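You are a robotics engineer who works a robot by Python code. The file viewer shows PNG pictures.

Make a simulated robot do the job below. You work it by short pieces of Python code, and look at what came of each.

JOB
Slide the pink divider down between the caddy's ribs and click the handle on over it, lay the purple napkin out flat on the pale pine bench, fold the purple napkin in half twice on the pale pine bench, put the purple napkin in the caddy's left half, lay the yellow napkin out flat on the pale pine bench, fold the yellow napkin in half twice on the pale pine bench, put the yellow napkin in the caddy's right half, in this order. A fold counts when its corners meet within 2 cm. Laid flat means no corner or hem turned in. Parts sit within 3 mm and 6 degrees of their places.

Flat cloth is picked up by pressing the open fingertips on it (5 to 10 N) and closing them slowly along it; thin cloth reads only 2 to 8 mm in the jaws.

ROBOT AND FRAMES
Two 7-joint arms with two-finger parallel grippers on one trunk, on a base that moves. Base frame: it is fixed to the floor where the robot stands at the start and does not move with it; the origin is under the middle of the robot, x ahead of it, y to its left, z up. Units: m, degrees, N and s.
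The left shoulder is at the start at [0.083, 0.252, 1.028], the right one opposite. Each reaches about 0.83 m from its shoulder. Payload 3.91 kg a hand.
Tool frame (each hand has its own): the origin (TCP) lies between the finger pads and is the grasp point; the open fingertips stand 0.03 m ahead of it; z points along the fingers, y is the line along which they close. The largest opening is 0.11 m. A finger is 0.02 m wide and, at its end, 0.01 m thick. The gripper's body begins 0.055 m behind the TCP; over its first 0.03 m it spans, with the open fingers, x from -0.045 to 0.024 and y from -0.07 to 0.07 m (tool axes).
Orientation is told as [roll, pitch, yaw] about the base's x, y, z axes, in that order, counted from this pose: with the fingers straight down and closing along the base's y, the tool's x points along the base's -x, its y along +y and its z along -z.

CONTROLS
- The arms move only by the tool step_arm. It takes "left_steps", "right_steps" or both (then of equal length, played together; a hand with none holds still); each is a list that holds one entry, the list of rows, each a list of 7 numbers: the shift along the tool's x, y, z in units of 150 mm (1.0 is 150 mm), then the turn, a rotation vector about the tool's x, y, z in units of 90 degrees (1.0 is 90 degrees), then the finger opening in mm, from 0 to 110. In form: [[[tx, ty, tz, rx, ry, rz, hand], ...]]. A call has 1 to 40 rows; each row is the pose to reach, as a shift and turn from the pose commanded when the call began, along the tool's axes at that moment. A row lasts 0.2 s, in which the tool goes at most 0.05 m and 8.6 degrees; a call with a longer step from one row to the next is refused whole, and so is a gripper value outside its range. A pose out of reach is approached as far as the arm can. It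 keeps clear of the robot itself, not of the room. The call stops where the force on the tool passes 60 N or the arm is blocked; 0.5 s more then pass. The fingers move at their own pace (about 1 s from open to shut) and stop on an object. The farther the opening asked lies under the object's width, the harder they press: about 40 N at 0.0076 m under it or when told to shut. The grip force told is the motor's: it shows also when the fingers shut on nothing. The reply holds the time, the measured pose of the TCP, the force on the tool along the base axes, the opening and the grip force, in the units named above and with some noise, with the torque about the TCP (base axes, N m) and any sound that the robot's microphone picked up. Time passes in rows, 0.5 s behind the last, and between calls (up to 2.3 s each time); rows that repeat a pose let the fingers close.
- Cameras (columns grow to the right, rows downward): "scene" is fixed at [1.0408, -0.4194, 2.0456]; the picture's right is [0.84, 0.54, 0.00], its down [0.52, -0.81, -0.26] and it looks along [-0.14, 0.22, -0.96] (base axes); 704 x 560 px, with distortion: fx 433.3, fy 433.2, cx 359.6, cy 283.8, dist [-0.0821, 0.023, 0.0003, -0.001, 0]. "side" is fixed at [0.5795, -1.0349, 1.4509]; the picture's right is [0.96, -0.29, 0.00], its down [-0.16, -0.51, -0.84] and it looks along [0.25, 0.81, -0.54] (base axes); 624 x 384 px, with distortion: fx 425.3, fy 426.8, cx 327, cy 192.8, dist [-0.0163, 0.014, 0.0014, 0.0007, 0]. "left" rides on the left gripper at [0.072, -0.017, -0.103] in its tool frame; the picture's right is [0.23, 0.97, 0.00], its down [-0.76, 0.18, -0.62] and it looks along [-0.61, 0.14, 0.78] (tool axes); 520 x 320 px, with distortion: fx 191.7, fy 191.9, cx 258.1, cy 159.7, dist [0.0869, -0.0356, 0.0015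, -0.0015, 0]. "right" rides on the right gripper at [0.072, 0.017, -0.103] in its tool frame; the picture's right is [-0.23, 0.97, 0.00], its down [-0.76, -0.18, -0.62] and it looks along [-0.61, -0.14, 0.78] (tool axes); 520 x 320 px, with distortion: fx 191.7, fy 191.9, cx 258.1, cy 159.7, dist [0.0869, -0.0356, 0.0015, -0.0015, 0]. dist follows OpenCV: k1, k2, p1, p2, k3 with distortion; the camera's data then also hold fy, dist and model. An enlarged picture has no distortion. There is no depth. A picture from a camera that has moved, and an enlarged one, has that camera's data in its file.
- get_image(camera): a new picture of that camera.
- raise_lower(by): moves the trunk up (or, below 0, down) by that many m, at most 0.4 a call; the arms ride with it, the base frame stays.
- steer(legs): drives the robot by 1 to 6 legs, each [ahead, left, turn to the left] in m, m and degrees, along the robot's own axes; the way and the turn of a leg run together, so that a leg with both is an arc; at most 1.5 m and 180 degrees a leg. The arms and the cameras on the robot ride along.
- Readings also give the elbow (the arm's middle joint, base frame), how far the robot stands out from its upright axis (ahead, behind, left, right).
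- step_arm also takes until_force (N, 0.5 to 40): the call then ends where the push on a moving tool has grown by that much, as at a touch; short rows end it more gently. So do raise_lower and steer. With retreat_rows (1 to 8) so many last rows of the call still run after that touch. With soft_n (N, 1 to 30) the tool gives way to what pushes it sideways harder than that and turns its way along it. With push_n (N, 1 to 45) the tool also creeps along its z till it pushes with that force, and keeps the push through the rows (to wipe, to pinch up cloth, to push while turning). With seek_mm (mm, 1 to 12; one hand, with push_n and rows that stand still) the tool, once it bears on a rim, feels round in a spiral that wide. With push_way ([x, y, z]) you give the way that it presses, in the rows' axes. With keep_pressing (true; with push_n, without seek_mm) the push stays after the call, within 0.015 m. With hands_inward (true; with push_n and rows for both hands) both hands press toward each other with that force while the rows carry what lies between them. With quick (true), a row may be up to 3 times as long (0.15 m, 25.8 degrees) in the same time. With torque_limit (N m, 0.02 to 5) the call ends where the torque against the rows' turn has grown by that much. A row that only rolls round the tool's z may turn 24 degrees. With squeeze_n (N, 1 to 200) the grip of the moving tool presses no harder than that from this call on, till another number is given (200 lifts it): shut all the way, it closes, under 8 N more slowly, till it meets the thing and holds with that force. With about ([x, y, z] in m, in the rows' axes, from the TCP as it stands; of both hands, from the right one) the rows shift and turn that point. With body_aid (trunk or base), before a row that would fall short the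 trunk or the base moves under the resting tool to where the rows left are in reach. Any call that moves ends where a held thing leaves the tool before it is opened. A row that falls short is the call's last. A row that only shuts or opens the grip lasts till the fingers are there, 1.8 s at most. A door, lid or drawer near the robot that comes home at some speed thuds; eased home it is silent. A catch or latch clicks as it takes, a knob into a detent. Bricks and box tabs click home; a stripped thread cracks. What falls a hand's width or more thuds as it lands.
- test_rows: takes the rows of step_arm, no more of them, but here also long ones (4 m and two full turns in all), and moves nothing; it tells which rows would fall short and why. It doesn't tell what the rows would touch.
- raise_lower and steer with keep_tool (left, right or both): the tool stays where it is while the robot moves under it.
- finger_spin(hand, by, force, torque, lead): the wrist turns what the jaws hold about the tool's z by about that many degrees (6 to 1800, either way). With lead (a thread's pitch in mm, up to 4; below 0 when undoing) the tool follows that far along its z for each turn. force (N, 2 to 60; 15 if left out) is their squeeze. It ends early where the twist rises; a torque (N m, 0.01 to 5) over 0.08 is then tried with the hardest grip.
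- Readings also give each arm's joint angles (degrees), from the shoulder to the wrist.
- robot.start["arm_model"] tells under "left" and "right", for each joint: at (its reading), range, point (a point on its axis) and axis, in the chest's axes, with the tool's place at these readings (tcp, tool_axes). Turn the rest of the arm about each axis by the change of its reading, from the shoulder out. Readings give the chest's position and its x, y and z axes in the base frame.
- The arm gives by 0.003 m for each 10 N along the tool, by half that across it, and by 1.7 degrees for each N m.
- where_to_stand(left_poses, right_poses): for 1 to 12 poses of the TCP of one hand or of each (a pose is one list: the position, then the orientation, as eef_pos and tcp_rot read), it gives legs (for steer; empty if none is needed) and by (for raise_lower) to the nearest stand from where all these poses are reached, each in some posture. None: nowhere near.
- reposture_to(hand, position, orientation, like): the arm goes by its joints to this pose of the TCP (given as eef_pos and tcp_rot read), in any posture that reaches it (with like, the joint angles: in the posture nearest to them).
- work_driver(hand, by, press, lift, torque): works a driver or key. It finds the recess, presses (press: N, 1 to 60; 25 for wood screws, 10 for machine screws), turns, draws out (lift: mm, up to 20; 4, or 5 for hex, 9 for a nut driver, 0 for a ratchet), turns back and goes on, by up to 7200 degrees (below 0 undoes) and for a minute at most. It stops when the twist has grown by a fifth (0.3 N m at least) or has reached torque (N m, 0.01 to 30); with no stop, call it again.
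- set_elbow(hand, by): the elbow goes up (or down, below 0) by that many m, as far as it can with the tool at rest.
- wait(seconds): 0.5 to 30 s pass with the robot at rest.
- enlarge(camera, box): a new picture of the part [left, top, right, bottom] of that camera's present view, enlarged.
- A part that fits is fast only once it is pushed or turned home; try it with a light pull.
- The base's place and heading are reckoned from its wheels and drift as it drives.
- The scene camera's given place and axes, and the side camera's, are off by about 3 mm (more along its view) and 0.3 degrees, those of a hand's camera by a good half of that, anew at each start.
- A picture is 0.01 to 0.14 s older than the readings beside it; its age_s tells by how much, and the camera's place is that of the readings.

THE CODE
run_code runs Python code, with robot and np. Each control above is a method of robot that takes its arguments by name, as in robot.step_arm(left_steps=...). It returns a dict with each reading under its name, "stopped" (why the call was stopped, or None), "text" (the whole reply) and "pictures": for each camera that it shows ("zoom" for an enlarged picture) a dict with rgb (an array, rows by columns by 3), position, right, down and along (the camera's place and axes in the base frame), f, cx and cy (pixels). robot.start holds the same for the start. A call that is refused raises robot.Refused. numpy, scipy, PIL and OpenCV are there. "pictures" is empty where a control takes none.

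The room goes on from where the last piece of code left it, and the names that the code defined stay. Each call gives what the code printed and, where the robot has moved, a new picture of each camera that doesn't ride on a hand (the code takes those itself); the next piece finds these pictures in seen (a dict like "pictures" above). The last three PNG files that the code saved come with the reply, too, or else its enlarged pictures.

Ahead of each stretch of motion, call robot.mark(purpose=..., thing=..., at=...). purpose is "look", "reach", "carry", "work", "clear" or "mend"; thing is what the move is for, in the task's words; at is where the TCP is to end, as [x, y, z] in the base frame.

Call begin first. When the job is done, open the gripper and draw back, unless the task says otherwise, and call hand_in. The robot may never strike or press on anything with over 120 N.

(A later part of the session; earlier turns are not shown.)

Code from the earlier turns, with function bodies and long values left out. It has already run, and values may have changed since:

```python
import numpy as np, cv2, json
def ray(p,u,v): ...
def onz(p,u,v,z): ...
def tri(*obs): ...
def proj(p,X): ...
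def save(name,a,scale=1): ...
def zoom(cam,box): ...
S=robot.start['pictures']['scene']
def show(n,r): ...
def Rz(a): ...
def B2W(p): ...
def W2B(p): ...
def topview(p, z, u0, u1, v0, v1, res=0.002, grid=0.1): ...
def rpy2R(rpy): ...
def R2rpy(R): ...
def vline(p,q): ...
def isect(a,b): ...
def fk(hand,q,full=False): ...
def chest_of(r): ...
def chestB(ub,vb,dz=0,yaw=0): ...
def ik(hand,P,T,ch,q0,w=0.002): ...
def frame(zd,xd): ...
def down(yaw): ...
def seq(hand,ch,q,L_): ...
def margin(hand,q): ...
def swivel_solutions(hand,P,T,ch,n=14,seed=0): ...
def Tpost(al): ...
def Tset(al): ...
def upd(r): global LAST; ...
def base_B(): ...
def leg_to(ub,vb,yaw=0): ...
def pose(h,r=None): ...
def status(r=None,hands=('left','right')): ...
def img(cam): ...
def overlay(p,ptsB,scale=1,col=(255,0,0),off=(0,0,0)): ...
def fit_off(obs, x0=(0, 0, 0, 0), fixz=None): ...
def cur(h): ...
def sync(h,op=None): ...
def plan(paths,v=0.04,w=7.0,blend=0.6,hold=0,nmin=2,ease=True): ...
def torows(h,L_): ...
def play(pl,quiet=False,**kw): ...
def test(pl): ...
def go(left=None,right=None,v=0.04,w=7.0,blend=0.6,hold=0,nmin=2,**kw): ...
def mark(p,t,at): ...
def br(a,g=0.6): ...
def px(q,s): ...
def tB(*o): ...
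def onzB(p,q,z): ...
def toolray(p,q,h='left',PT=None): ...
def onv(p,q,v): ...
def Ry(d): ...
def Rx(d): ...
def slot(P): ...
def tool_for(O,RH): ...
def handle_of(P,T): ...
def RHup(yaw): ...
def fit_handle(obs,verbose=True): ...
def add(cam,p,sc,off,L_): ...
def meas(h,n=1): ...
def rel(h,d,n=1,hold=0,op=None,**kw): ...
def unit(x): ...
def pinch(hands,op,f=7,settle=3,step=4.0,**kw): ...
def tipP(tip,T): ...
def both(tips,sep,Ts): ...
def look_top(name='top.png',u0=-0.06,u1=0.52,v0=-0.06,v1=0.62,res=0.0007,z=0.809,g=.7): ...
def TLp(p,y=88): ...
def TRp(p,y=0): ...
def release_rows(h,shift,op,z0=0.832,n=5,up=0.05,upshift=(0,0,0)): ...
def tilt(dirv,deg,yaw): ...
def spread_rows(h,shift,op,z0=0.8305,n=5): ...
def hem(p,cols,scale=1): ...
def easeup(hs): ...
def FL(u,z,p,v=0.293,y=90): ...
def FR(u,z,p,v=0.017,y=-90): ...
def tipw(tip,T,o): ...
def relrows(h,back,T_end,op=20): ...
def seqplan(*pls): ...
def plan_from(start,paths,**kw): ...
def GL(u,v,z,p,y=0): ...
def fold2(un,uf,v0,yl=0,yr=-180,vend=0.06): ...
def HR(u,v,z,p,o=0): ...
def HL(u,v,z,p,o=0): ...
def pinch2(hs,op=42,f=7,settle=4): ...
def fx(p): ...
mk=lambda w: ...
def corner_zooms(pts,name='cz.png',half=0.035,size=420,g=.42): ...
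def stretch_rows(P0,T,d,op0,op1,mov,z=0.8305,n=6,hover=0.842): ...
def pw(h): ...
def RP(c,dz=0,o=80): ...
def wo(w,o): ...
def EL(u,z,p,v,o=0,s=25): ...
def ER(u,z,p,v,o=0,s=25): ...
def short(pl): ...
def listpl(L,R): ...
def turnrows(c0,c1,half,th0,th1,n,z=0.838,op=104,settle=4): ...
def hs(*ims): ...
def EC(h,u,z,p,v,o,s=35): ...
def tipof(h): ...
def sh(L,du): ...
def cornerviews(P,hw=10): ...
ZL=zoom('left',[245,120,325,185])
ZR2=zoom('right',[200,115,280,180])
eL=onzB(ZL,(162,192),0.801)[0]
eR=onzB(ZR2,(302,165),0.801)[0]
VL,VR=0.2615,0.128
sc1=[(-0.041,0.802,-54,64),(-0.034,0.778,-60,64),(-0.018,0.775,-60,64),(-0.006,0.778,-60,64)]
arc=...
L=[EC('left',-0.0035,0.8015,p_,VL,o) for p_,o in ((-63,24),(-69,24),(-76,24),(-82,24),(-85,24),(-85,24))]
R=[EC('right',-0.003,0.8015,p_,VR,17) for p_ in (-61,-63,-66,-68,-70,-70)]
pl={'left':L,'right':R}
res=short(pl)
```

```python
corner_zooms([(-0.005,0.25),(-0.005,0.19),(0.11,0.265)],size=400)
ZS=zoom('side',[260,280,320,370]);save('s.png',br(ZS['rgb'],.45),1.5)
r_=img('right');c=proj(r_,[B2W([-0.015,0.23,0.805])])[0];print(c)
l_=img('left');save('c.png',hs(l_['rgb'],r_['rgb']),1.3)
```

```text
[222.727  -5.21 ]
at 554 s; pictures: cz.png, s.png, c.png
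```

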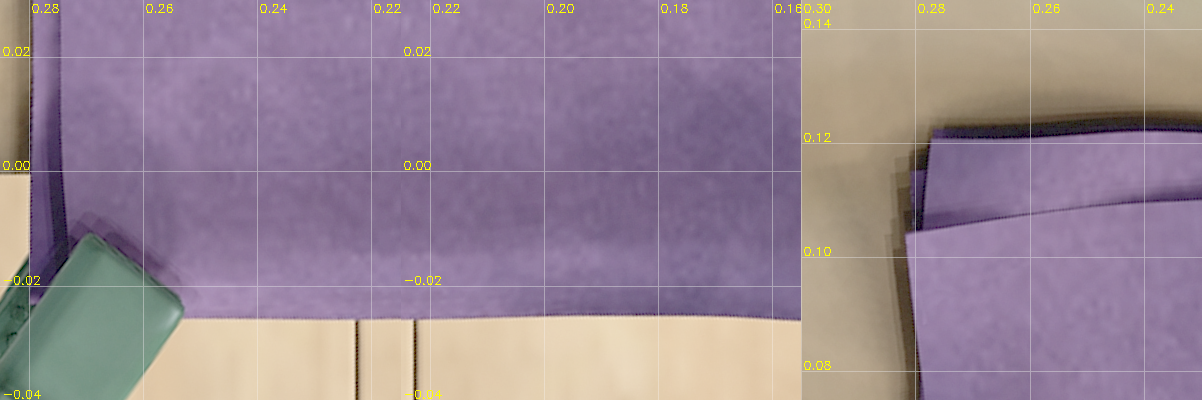

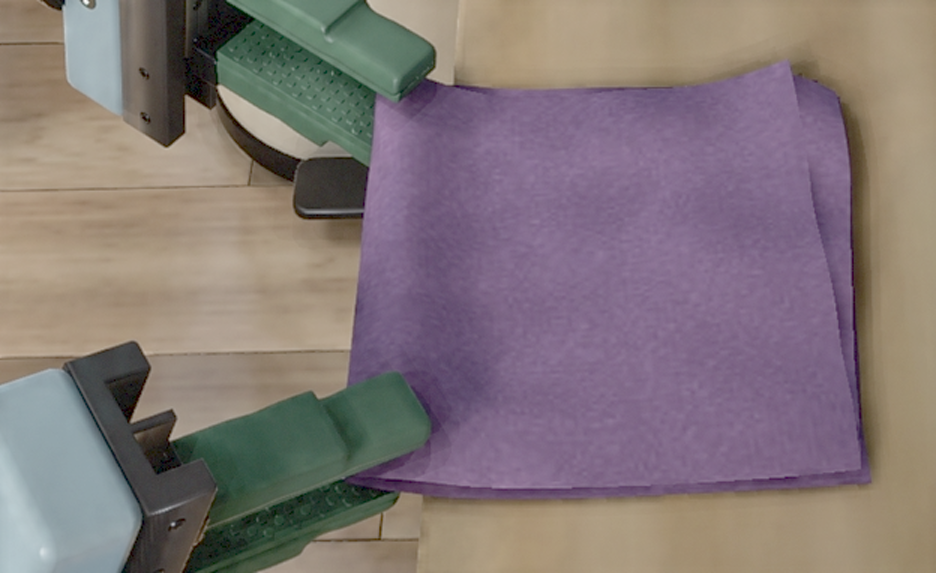

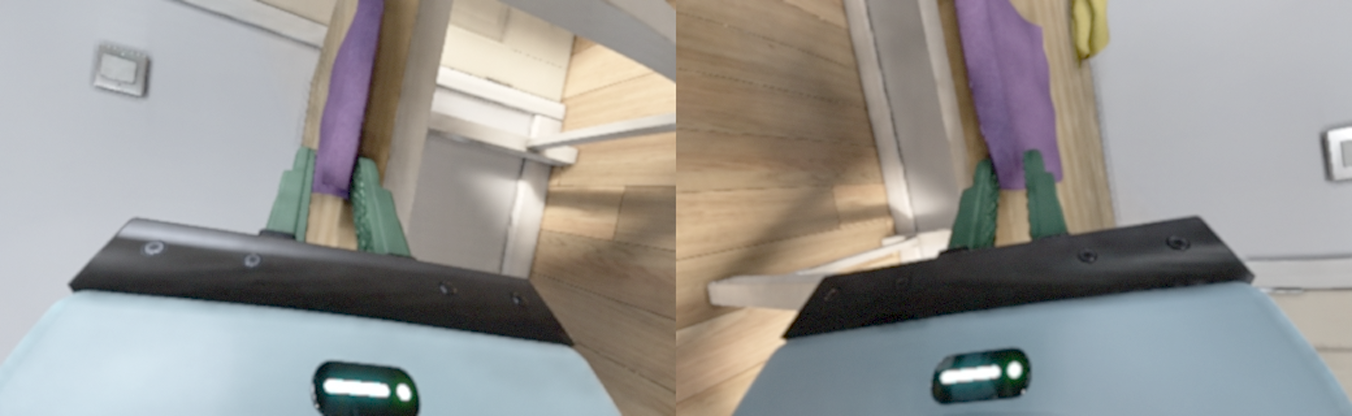

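```python
cl=[18,12,6,0,0]
r=play({'left':[EC('left',-0.003,0.8035,-85,VL,o) for o in cl],'right':[EC('right',-0.003,0.803,-70,VR,o) for o in (13,9,5,0,0)]})
tl,tr=tipof('left'),tipof('right');print(tl,tr)
corner_zooms([(0.11,0.265),(0.11,0.14)],size=400)
ZLb=zoom('left',[215,100,315,180]);ZRb=zoom('right',[205,100,305,180])
save('c.png',hs(ZLb['rgb'],ZRb['rgb']),1.3)
```

```text
left [-0.0333  0.2716  0.8044] [-85.6   3.2  54.8] F [-0.6 -0.2  2.3] M [-0.05 -0.05  0.  ] open 0.0067 grip 8.7 q [  24.   15.  -21.  134. -158.   33.  -96.] elb [-0.44  0.52  0.7 ]
right [-0.032   0.1183  0.8139] [ 73.2  11.4 -56.4] F [ 0.7 -0.4  2.5] M [ 0.01 -0.11 -0.03] open 0.0027 grip 39.9 q [  35.   18.  -27.  137. -164.   53.  -74.] elb [-0.38 -0.15  0.71]
stopped None base [-0.495  0.19  -0.163] chest [-0.429  0.188  1.037] t 555.2
["left joints allow a turn about the tool's z of: [80.0, -60.0]", "right joints allow a turn about the tool's z of: [70.0, -100.0]"]
[-0.0087  0.2533  0.804 ] [-0.0084  0.1362  0.805 ]
at 555 s; pictures: scene, side, cz.png, c.png
```

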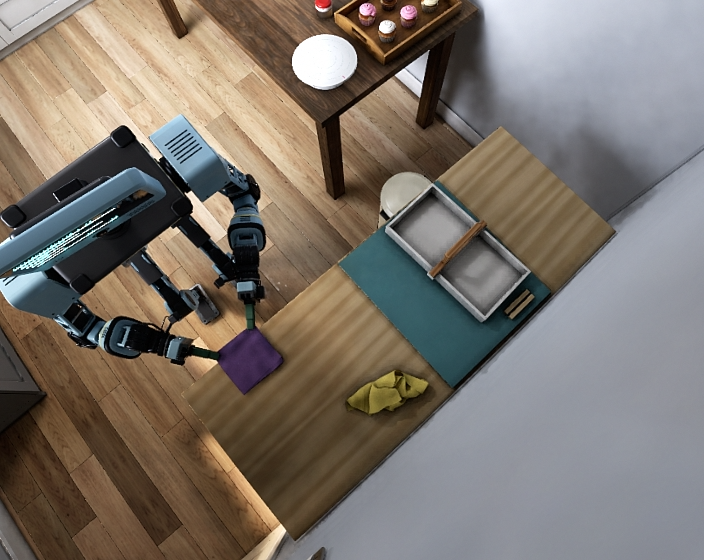

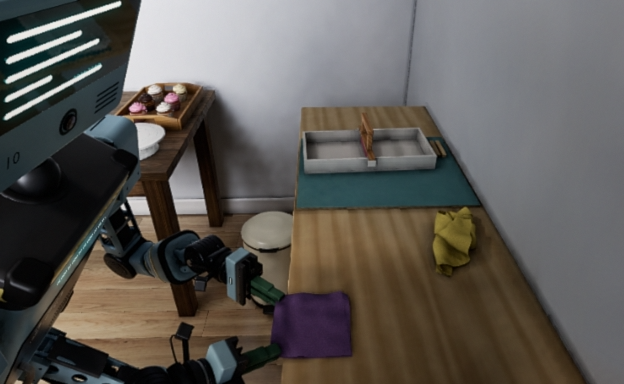

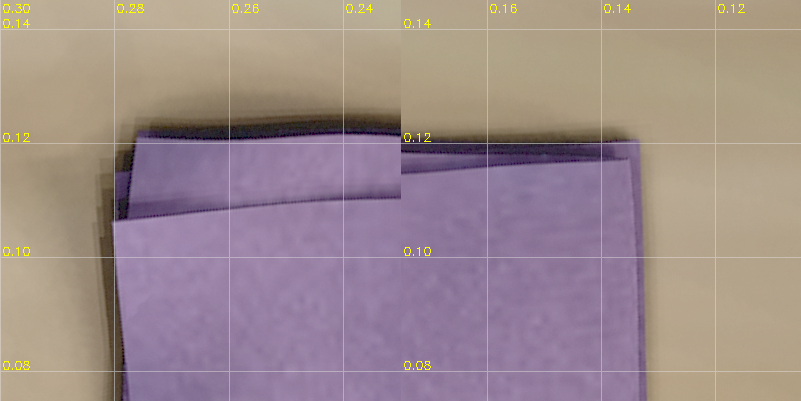

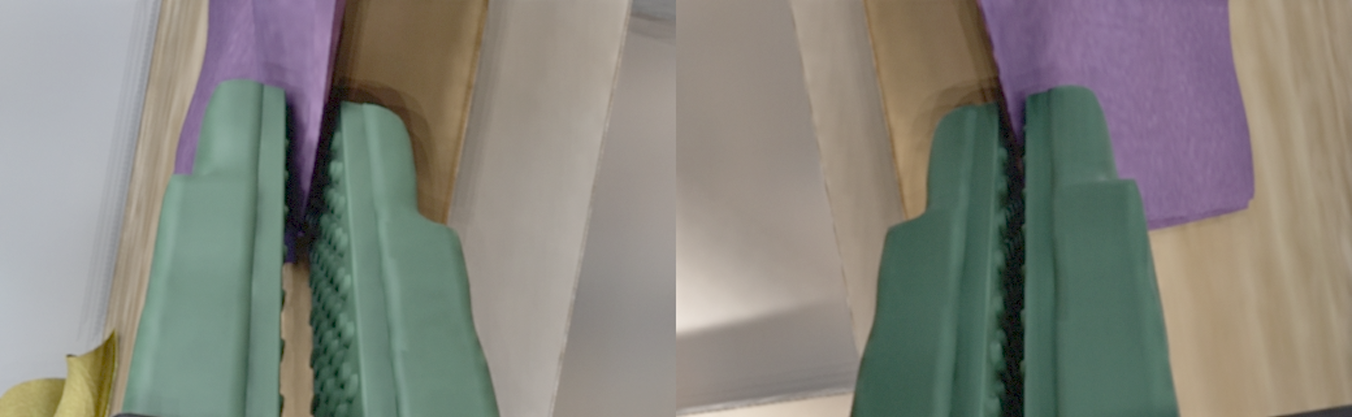

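```python
vL,vR=tl[1],tr[1]
mark('carry','purple napkin',EL(0.065,1.0,-20,0.5,0,30)[0])
pl=plan({'left':[EL(-0.011,0.822,-74,vL,0,35),EL(-0.006,0.86,-52,vL,0,35)],'right':[ER(-0.011,0.822,-66,vR,0,35),ER(-0.006,0.86,-52,vR,0,35)]},v=0.015,w=6)
print(short(pl));r=play(pl)
ZLb=zoom('left',[150,60,330,180]);ZRb=zoom('right',[190,60,370,180])
save('c.png',hs(ZLb['rgb'],ZRb['rgb']),1.3)
corner_zooms([(0.09,0.265),(0.09,0.14)],size=400)
```

```text
OK
left [-0.0253  0.2706  0.8725] [-56.9  20.7  61.1] F [-0.2  0.4 -0.6] M [ 0.01 -0.02 -0.01] open 0.0061 grip 7.5 q [  49.    2.  -14.  140. -153.   94.  -73.] elb [-0.3   0.44  0.71]
right [-0.0238  0.1204  0.8727] [ 57.1  20.8 -61. ] F [-0.4 -0.4  0.1] M [-0.   -0.03  0.02] open 0.0026 grip 40.0 q [  53.   11.  -24.  139. -152.   88.  -62.] elb [-0.28 -0.12  0.72]
stopped None base [-0.495  0.19  -0.163] chest [-0.429  0.188  1.037] t 557.3
["left joints allow a turn about the tool's z of: [190.0, -40.0]", "right joints allow a turn about the tool's z of: [60.0, -190.0]"]
at 557 s; pictures: scene, side, c.png, cz.png
```

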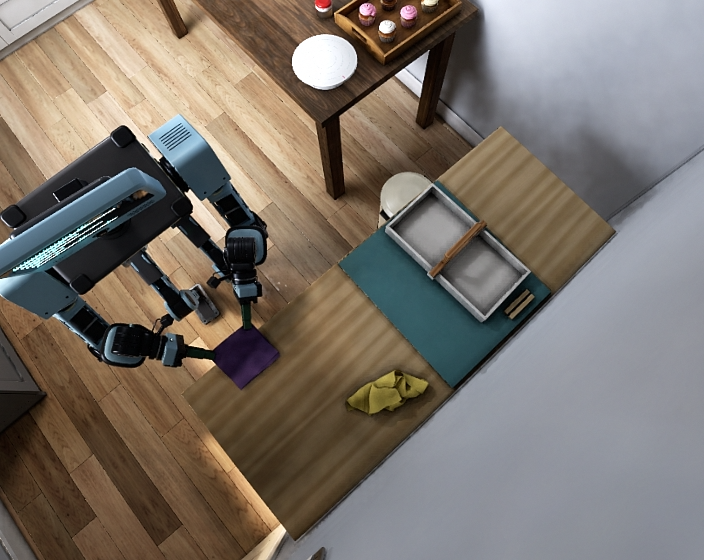

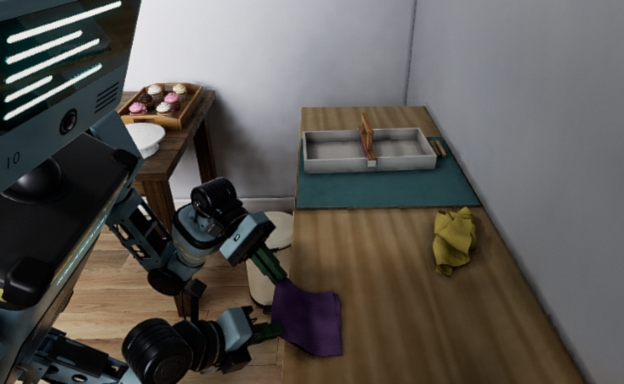

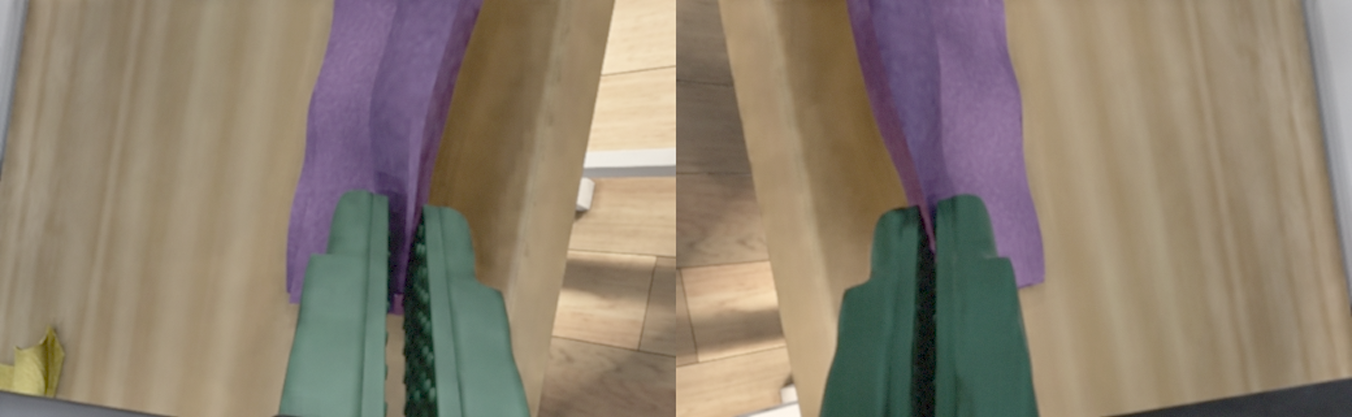

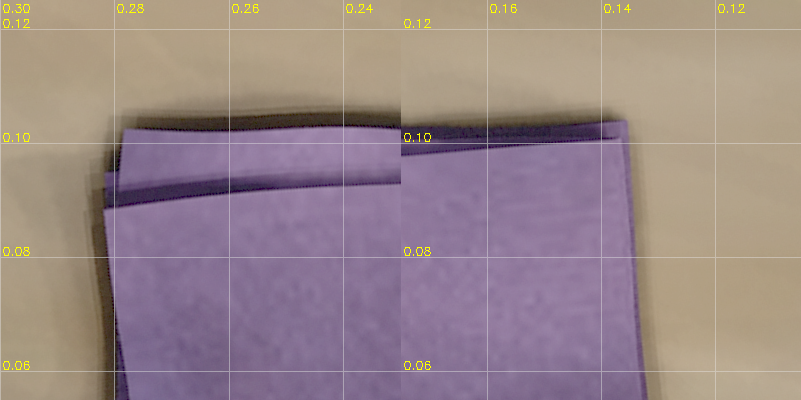

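```python
hw=(vL-vR)/2;vm=(vL+vR)/2;print(hw,vm)
ws=[(0.01,0.91,-38,vm,35),(0.035,0.965,-26,vm+0.02,32),(0.06,1.0,-20,vm+0.12,29),(0.065,1.005,-20,vm+0.25,28)]
pl=plan({'left':[EL(u,z,p_,v+hw,0,s) for u,z,p_,v,s in ws],'right':[ER(u,z,p_,v-hw,0,s) for u,z,p_,v,s in ws]},v=[0.022,0.025,0.03,0.03],w=6)
res=short(pl);print(len(pl['left']),res)
# the lay-in as seen from a stand 0.105 ahead and 0.40 to the left
lay=[(0.2,0.99,-22),(0.2,0.955,-22),(0.17,0.915,-24),(0.11,0.86,-27),(0.07,0.835,-28)]
ex={'left':[EL(u-0.105,z,p_,0.851-0.40+hw,0,28) for u,z,p_ in lay],'right':[ER(u-0.105,z,p_,0.851-0.40-hw,0,28) for u,z,p_ in lay]}
print(short(seqplan(pl,ex)))
```

```text
0.05855847955711009 0.19475000000000003
16 OK
OK
at 557 s; pictures: scene, side
```

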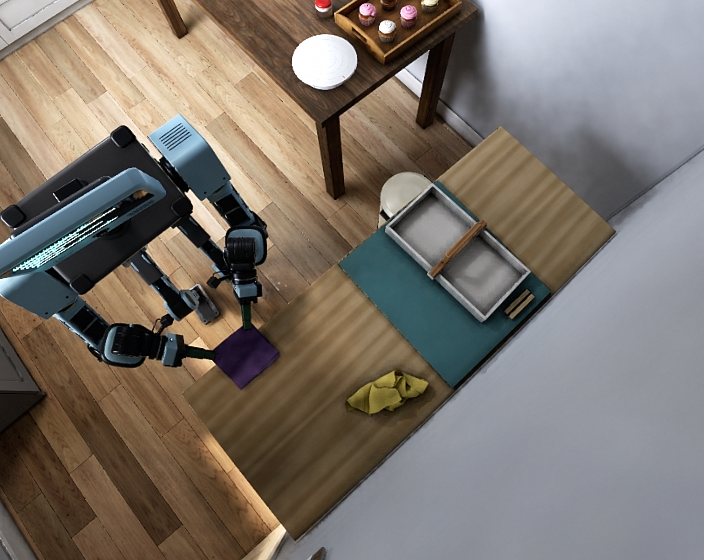

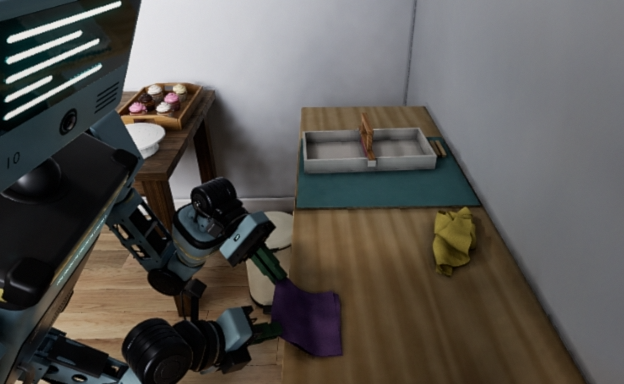

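```python
r=play(pl)
l_=img('left');r_=img('right');save('c.png',hs(l_['rgb'],r_['rgb']),1.3)
sd=img('side');c=proj(sd,[B2W([0.065,0.45,0.94])])[0];save('s.png',br(zoom('side',[c[0]-60,c[1]-50,c[0]+60,c[1]+50])['rgb'],.45),1.5)
```

```text
left [0.0579 0.5188 1.0265] [-21.9  26.2  79.8] F [-0.   0.5 -0.5] M [-0.03 -0.01  0.  ] open 0.0058 grip 6.4 q [104.  54. -31.  96. -86. 102. -56.] elb [-0.21  0.7   0.98]
right [0.057  0.373  1.0282] [ 22.2  26.5 -79.3] F [-0.4 -0.7 -1. ] M [-0.   -0.06 -0.02] open 0.0026 grip 40.2 q [ 121.  -14.  -52.   68. -119.   91.  -23.] elb [-0.09  0.04  1.02]
stopped None base [-0.495  0.19  -0.163] chest [-0.429  0.188  1.036] t 561.4
["left joints allow a turn about the tool's z of: [110.0, -230.0]", "right joints allow a turn about the tool's z of: [10.0, -150.0]"]
at 562 s; pictures: scene, side, c.png, s.png
```

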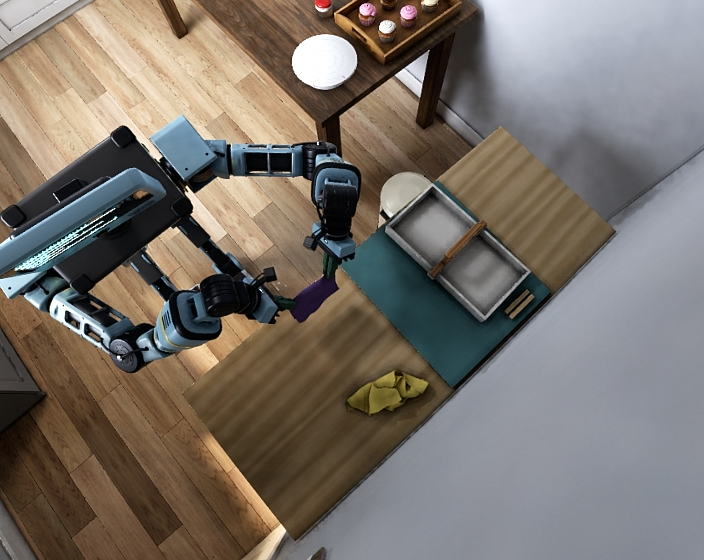

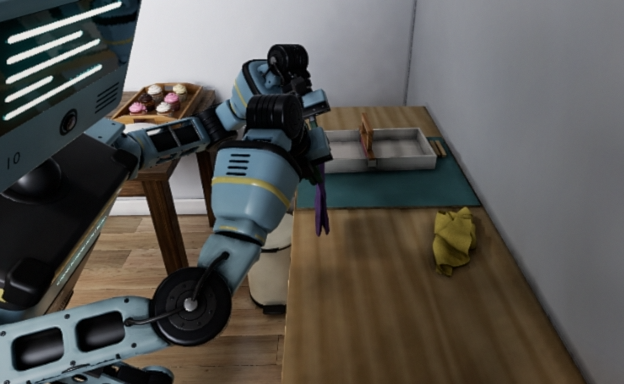

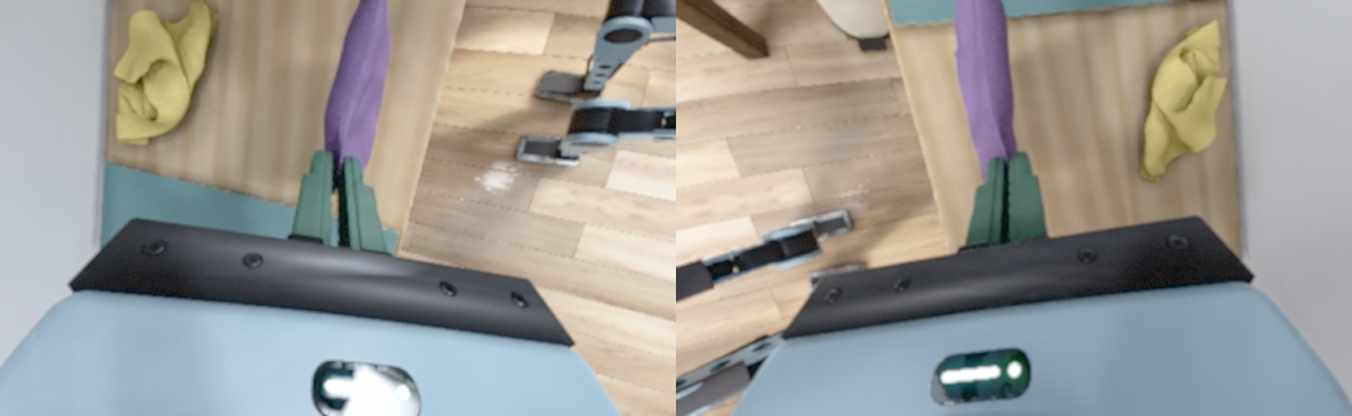

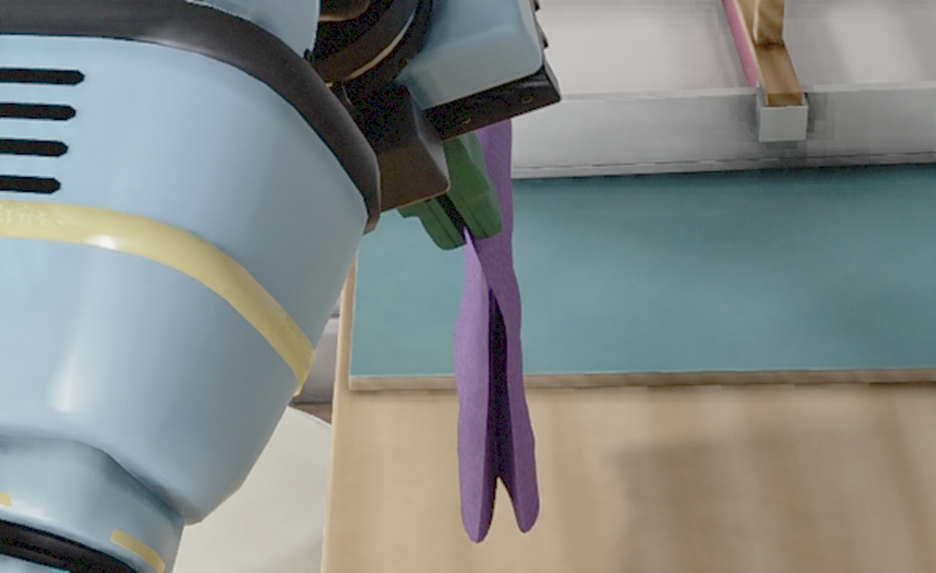

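```python
mark('carry','purple napkin',[0.16,0.91,1.03])
r=upd(robot.steer(legs=[leg_to(-0.392,0.592,0)]));sync('left',0);sync('right',0);status()
l_=img('left');r_=img('right');save('l.png',br(l_['rgb'],.6),2);save('r.png',br(r_['rgb'],.6),2)
```

```text
left [0.1592 0.9295 1.0272] [-21.9  26.1  80.5] F [ 1.1 -0.4 -0.8] M [-0.01 -0.01 -0.01] open 0.0058 grip 6.6 q [105.  55. -32.  96. -85. 101. -56.] elb [-0.11  1.11  0.98]
right [0.1585 0.7838 1.0295] [ 22.   26.3 -79. ] F [ 0.7 -0.2 -0.1] M [-0.02 -0.07  0.  ] open 0.0026 grip 39.7 q [ 128.  -10.  -64.   68. -107.   83.  -20.] elb [0.01 0.43 1.06]
stopped None base [-0.391  0.59   0.637] chest [-0.324  0.592  1.035] t 567.2
at 568 s; pictures: scene, side, l.png, r.png
```

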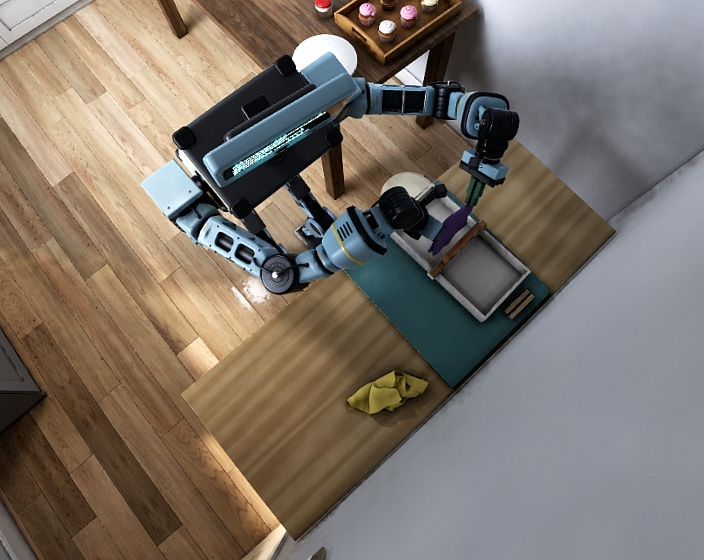

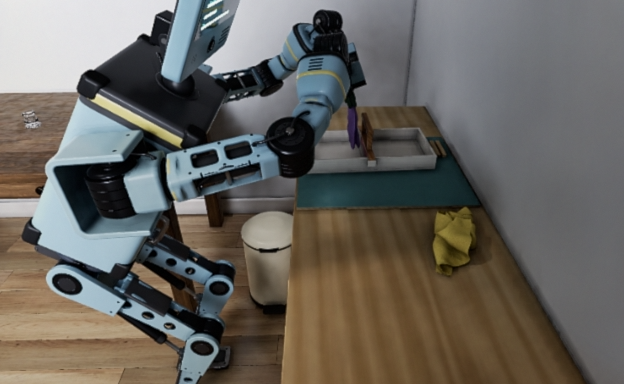

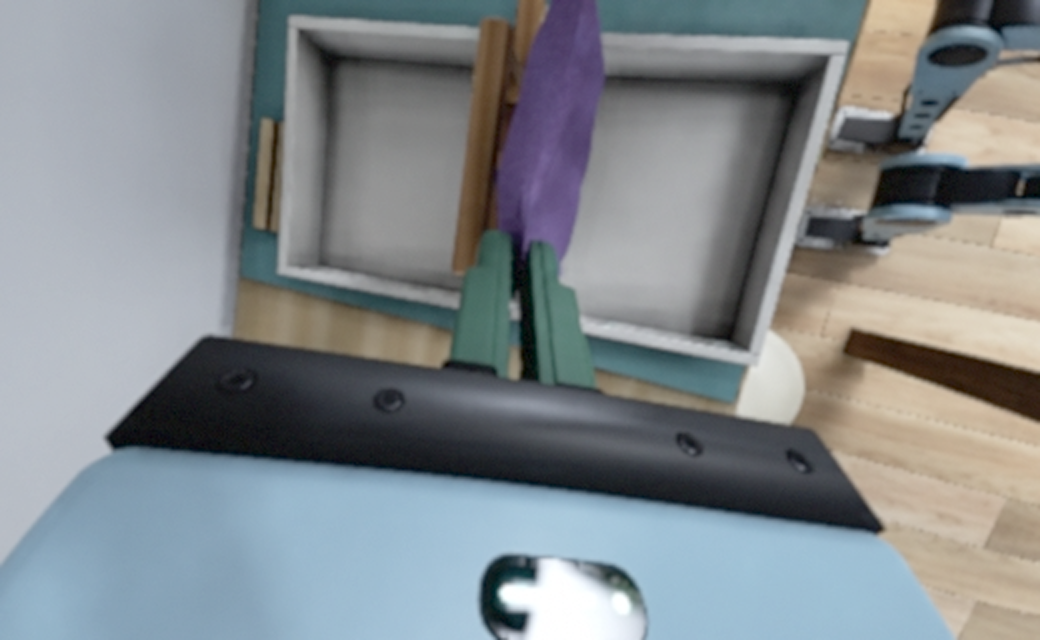

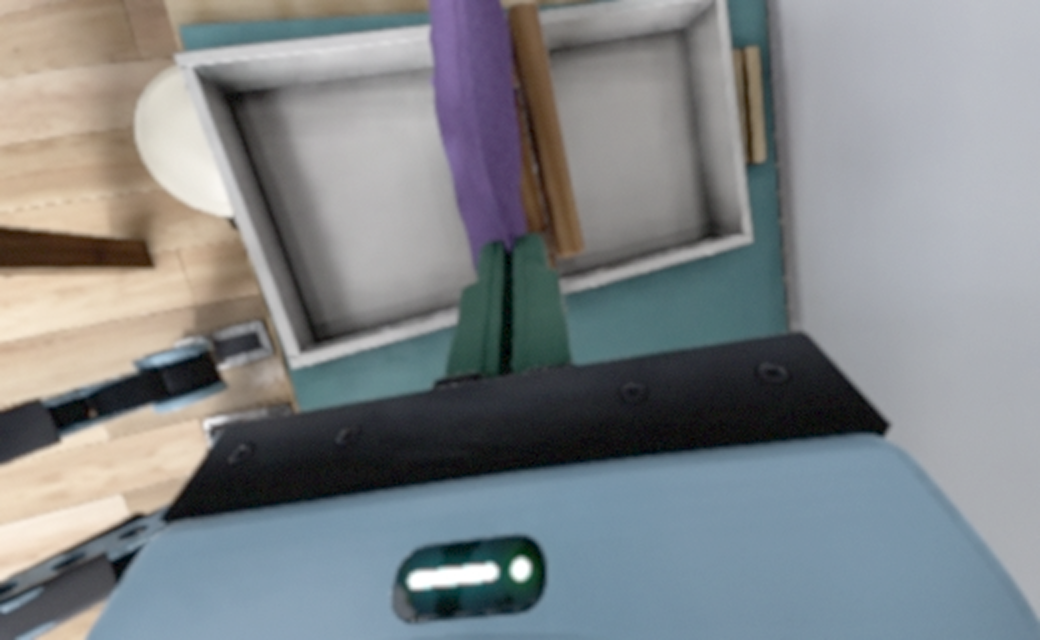

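```python
def t2(a,b): 
    X,e=tB((l_,*px(a,2)),(r_,*px(b,2)));return np.round(X,4),e
print('rim near-right',t2((847,42),(293,370)));print('rim near-left',t2((752,365),(175,57)));print('rim far-right',t2((288,16),(752,241)))
print('floor near-right',t2((797,84),(317,341)));print('floor near-left',t2((730,341),(229,94)));print('floor far-right',t2((333,60),(710,236)))
print('handle right end',t2((493,19),(572,253)));print('handle left end',t2((459,272),(524,5)))
sd=img('side');c=proj(sd,[B2W([0.17,0.85,0.9])])[0];ZS=zoom('side',[c[0]-55,c[1]-45,c[0]+55,c[1]+45]);save('s.png',br(ZS['rgb'],.45),1.5)
c=proj(S,[B2W([0.17,0.86,0.9])])[0];ZSc=zoom('scene',[c[0]-55,c[1]-45,c[0]+55,c[1]+45]);save('a.png',br(ZSc['rgb'],.55),1.3)
print(tipof('left'),tipof('right'))
```

```text
rim near-right (array([0.0259, 0.7469, 0.8426]), [1.1, 1.1])
rim near-left (array([0.0132, 0.958 , 0.8356]), [1.6, 1.6])
rim far-right (array([0.4312, 0.7695, 0.841 ]), [3.1, 3.1])
floor near-right (array([0.0382, 0.7608, 0.815 ]), [1.0, 1.0])
floor near-left (array([0.0251, 0.9474, 0.8058]), [0.9, 0.9])
floor far-right (array([0.4238, 0.7795, 0.7965]), [2.4, 2.4])
handle right end (array([0.2247, 0.7935, 0.919 ]), [2.5, 2.5])
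handle left end (array([0.2205, 0.9339, 0.914 ]), [2.1, 2.1])
[0.1683 0.9156 1.0022] [0.1672 0.798  1.0046]
at 568 s; pictures: s.png, a.png
```

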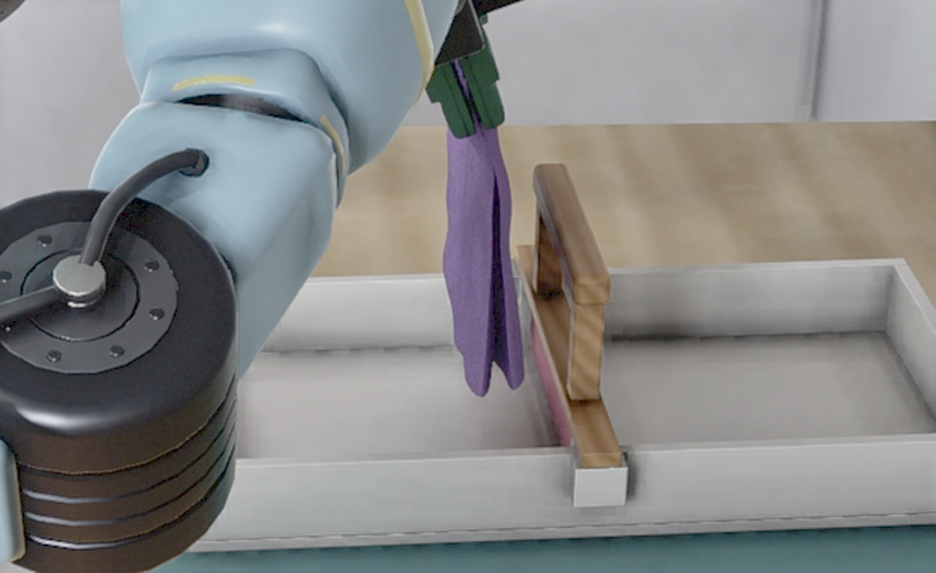

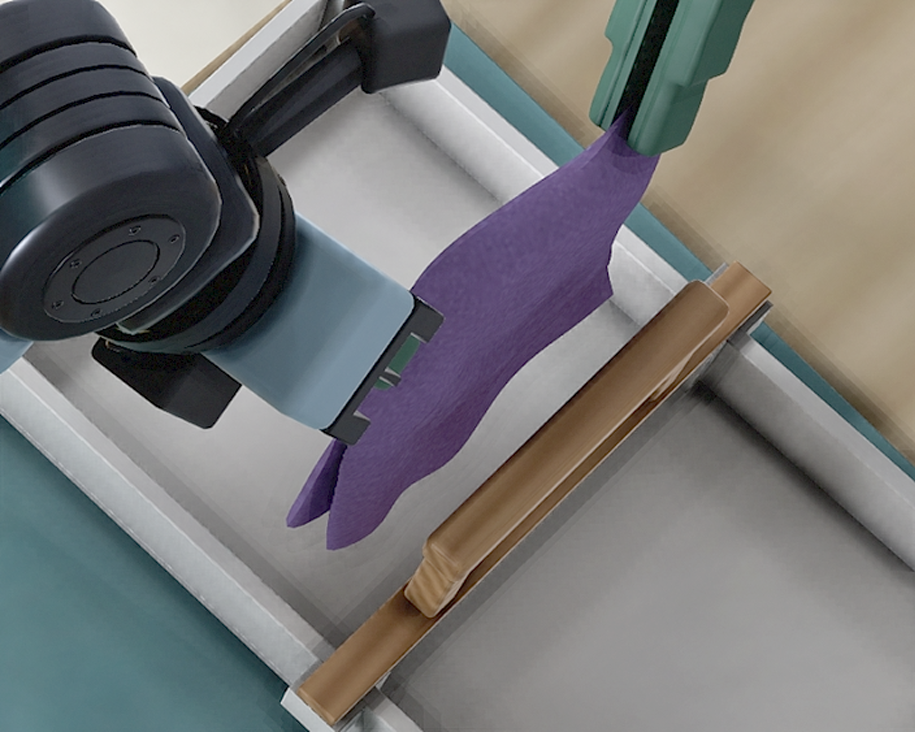

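```python
for nm,a,b in (('near-right',(847,42),(293,370)),('near-left',(752,365),(175,57)),('far-right',(288,16),(752,241))):
    print(nm,np.round(onzB(l_,px(a,2),0.848)[:2],4),np.round(onzB(r_,px(b,2),0.848)[:2],4))
print('far-left',np.round(onzB(l_,px((277,274),2),0.848)[:2],4))
print('inner near',np.round(onzB(l_,px((832,54),2),0.848)[:2],4),np.round(onzB(l_,px((745,349),2),0.848)[:2],4))
for z in (0.805,0.81,0.815): print('floor',z,np.round(onzB(l_,px((797,84),2),z)[:2],4),np.round(onzB(r_,px((317,341),2),z)[:2],4),np.round(onzB(l_,px((730,341),2),z)[:2],4),np.round(onzB(r_,px((229,94),2),z)[:2],4))
print('napkin fold-edge tips',tB((ZS,*px((480,396),1.5)),(ZSc,*px((289,527),1.3))),tB((ZS,*px((516,389),1.5)),(ZSc,*px((331,548),1.3))))
print('right finger (scene vs odom)',proj(ZS,[B2W(tipof('right'))])*1.5)
```

```text
near-right [0.0289 0.7501] [0.0266 0.7478]
near-left [0.0196 0.9562] [0.0162 0.952 ]
far-right [0.4286 0.772 ] [0.4202 0.7702]
far-left [0.4169 0.9804]
inner near [0.0348 0.7574] [0.0268 0.9463]
floor 0.805 [0.0364 0.7564] [0.0343 0.7596] [0.0239 0.9475] [0.0258 0.9476]
floor 0.81 [0.0378 0.7587] [0.0357 0.7602] [0.0254 0.947 ] [0.0274 0.9454]
floor 0.815 [0.0392 0.7609] [0.0371 0.7608] [0.027  0.9465] [0.0289 0.9433]
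napkin fold-edge tips (array([0.1688, 0.7827, 0.8789]), [1.0, 1.0]) (array([0.1853, 0.7877, 0.88  ]), [1.7, 1.7])
right finger (scene vs odom) [[480.8365 127.3849]]
at 568 s; pictures: none, as the robot has not moved
```

```python
ec=np.array([np.cos(np.radians(3)),np.sin(np.radians(3)),0]);nc=np.array([-ec[1],ec[0],0]);W0=np.array([0.031,0.852,0])
def CP(h,s,z,p,o=0,sp=28,w=None,W=None):
    w=hw if w is None else w;sg=1 if h=='left' else -1
    T=Rz(np.radians(3))@Ry(p)@Rx(-sg*sp)@down(90*sg);tip=(W0 if W is None else W)+ec*s+nc*sg*w+[0,0,z]
    return (tipP(tip,T),T,o)
lay=[(0.142,0.968,-20),(0.160,0.952,-20),(0.160,0.942,-20),(0.142,0.929,-20),(0.108,0.90,-20),(0.07,0.863,-19),(0.046,0.839,-17),(0.035,0.829,-16)]
mark('carry','purple napkin',CP('left',0.035,0.829,-16)[0])
pl=plan({h:[CP(h,*w) for w in lay] for h in ('left','right')},v=[0.016,0.01,0.008,0.014,0.018,0.018,0.014,0.008],blend=0.45)
res=short(pl);print(len(pl['left']),res)
if res=='OK':
    r=play(pl)
    l_=img('left');r_=img('right');save('c.png',hs(l_['rgb'],r_['rgb']),1.3)
    c=proj(S,[B2W([0.13,0.86,0.82])])[0];ZSc=zoom('scene',[c[0]-50,c[1]-42,c[0]+50,c[1]+42]);save('a.png',br(ZSc['rgb'],.55),1.3)
```

```text
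20 OK
left [0.0571 0.9249 0.8545] [-18.2  27.1  84.8] F [1.3 0.9 2.3] M [-0.   -0.14 -0.01] open 0.0066 grip 9.0 q [ 64.  82. -27. 124. -82.  66. -56.] elb [-0.26  1.17  0.98]
right [0.0632 0.7804 0.8554] [ 18.6  27.1 -78.5] F [1.7 1.1 5.2] M [ 0.11 -0.13  0.01] open 0.0028 grip 40.4 q [ 109.   -3.  -77.   95. -120.   76.   -2.] elb [0.02 0.39 0.95]
stopped None base [-0.391  0.591  0.637] chest [-0.323  0.594  1.036] t 571.9
["left joints allow a turn about the tool's z of: [110.0, -220.0]", "right joints allow a turn about the tool's z of: [170.0, -180.0]"]
at 572 s; pictures: scene, side, c.png, a.png
```

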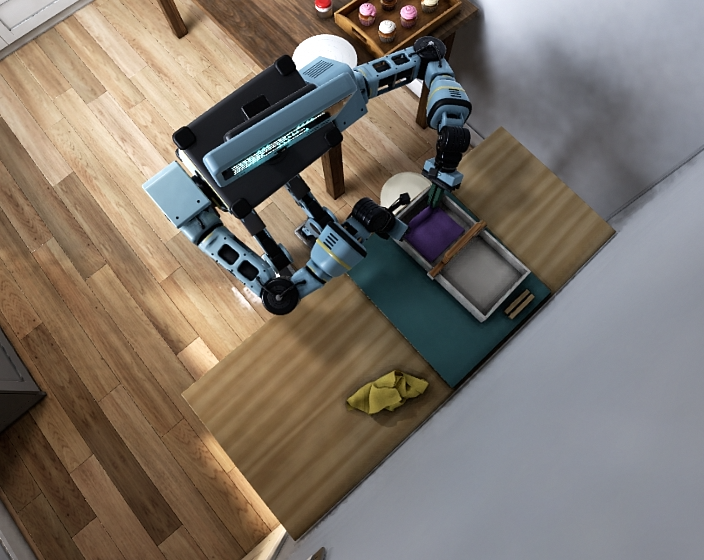

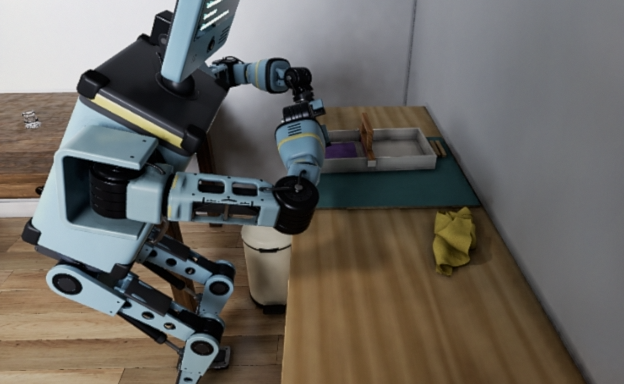

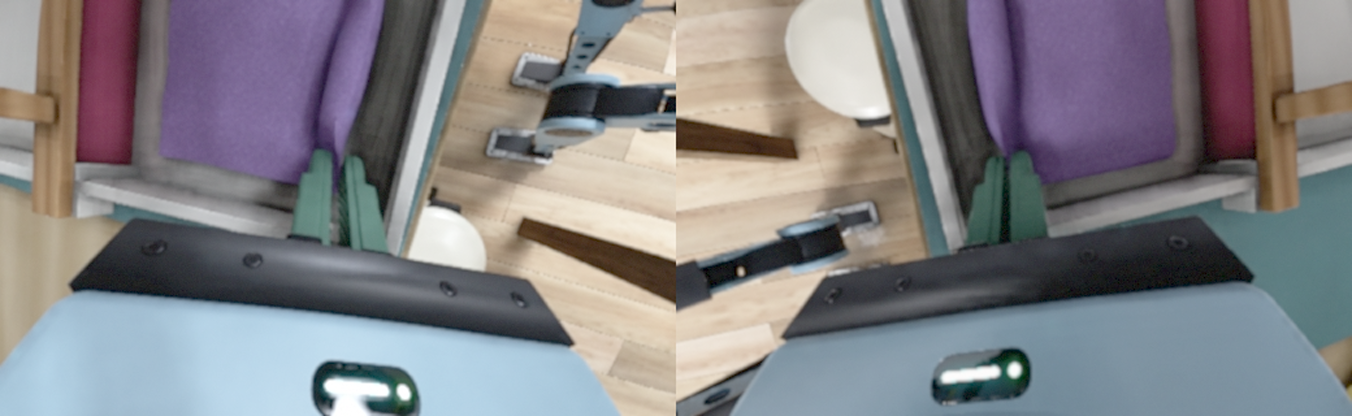

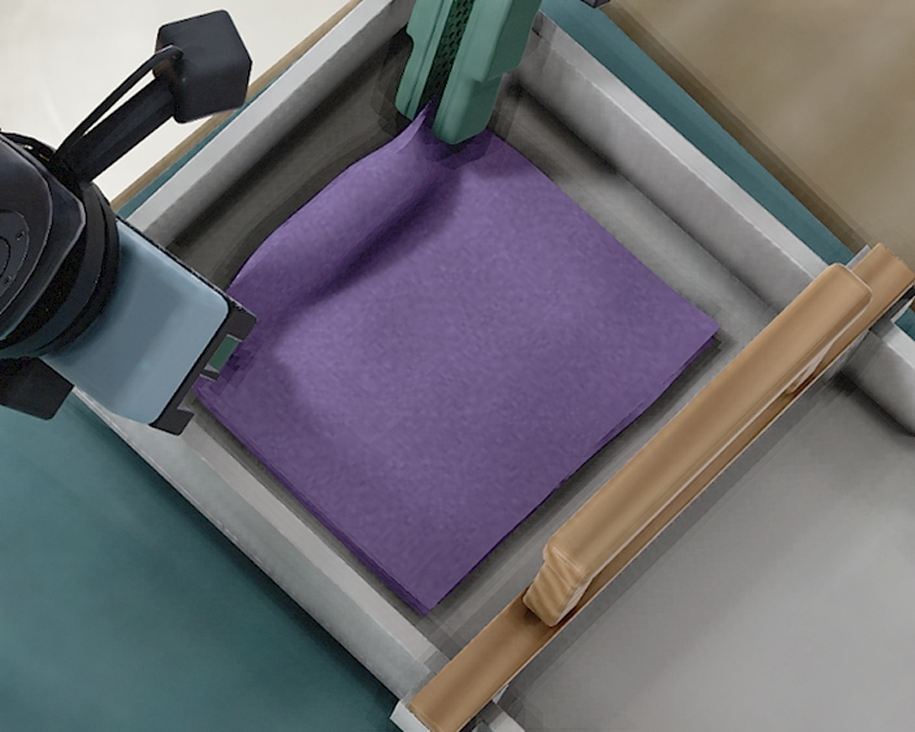

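```python
mark('clear','purple napkin',CP('left',0.03,0.92,-16,30,w=hw+0.035)[0])
rows=[(0.036,0.832,-16,8,0),(0.039,0.834,-16,15,0),(0.041,0.836,-16,20,0),(0.041,0.838,-16,20,0.001),(0.039,0.846,-16,20,0.004),(0.036,0.858,-16,20,0.010),(0.033,0.875,-15,20,0.018),(0.033,0.895,-14,26,0.026),(0.035,0.915,-12,32,0.032),(0.036,0.922,-12,32,0.034)]
pl={h:[CP(h,s,z,p_,o,w=hw+dw) for s,z,p_,o,dw in rows] for h in ('left','right')}
res=short(pl);print(res)
r=play(pl)
l_=img('left');r_=img('right');save('c.png',hs(l_['rgb'],r_['rgb']),1.3)
ZSc=zoom('scene',[c[0]-50,c[1]-42,c[0]+50,c[1]+42]);save('a.png',br(ZSc['rgb'],.55),1.3)
```

```text
OK
left [0.0572 0.96   0.9496] [-13.5  27.6  86.7] F [-0.4  0.5 -0.1] M [-0.03  0.   -0.02] open 0.0323 grip 0.1 q [ 77.  78. -21. 116. -72.  88. -55.] elb [-0.23  1.17  0.98]
right [0.0678 0.7484 0.947 ] [ 13.4  27.5 -80.8] F [0.1 0.  0.3] M [-0.04 -0.02  0.04] open 0.0318 grip 0.1 q [ 117.   -0.  -67.   96. -107.   85.   -4.] elb [0.03 0.37 1.  ]
stopped None base [-0.391  0.591  0.637] chest [-0.323  0.594  1.036] t 574.4
["left joints allow a turn about the tool's z of: [120.0, -230.0]", "right joints allow a turn about the tool's z of: [190.0, -170.0]"]
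at 574 s; pictures: scene, side, c.png, a.png
```

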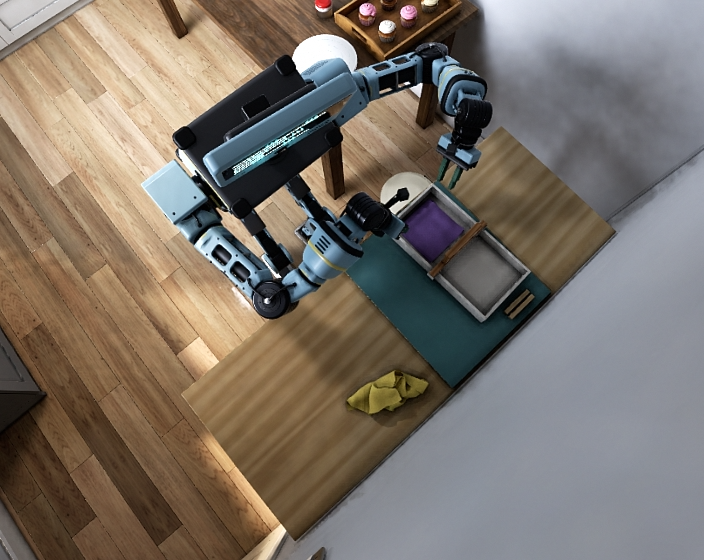

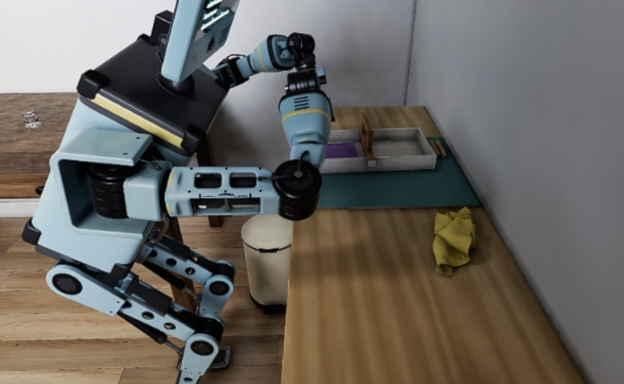

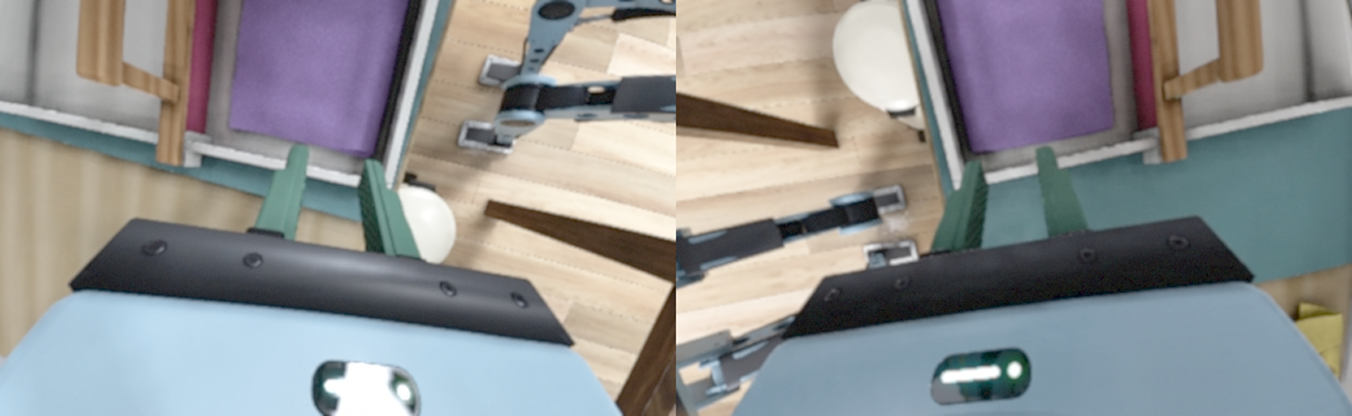

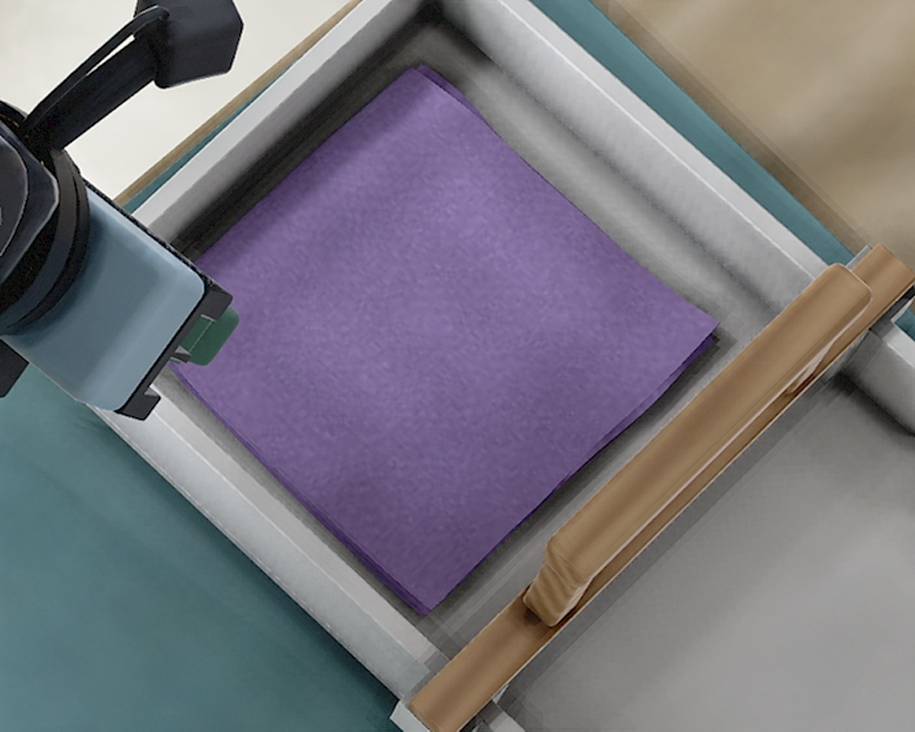

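```python
Zs,Zd=cornerviews([0.185,0.935,0.82],hw=9)
c=proj(l_,[B2W([0.175,0.93,0.818])])[0];Zl=zoom('left',[c[0]-32,c[1]-20,c[0]+32,c[1]+20]);save('c.png',br(Zl['rgb'],.5),2)
```

```text
at 574 s; pictures: a.png, b.png, c.png
```

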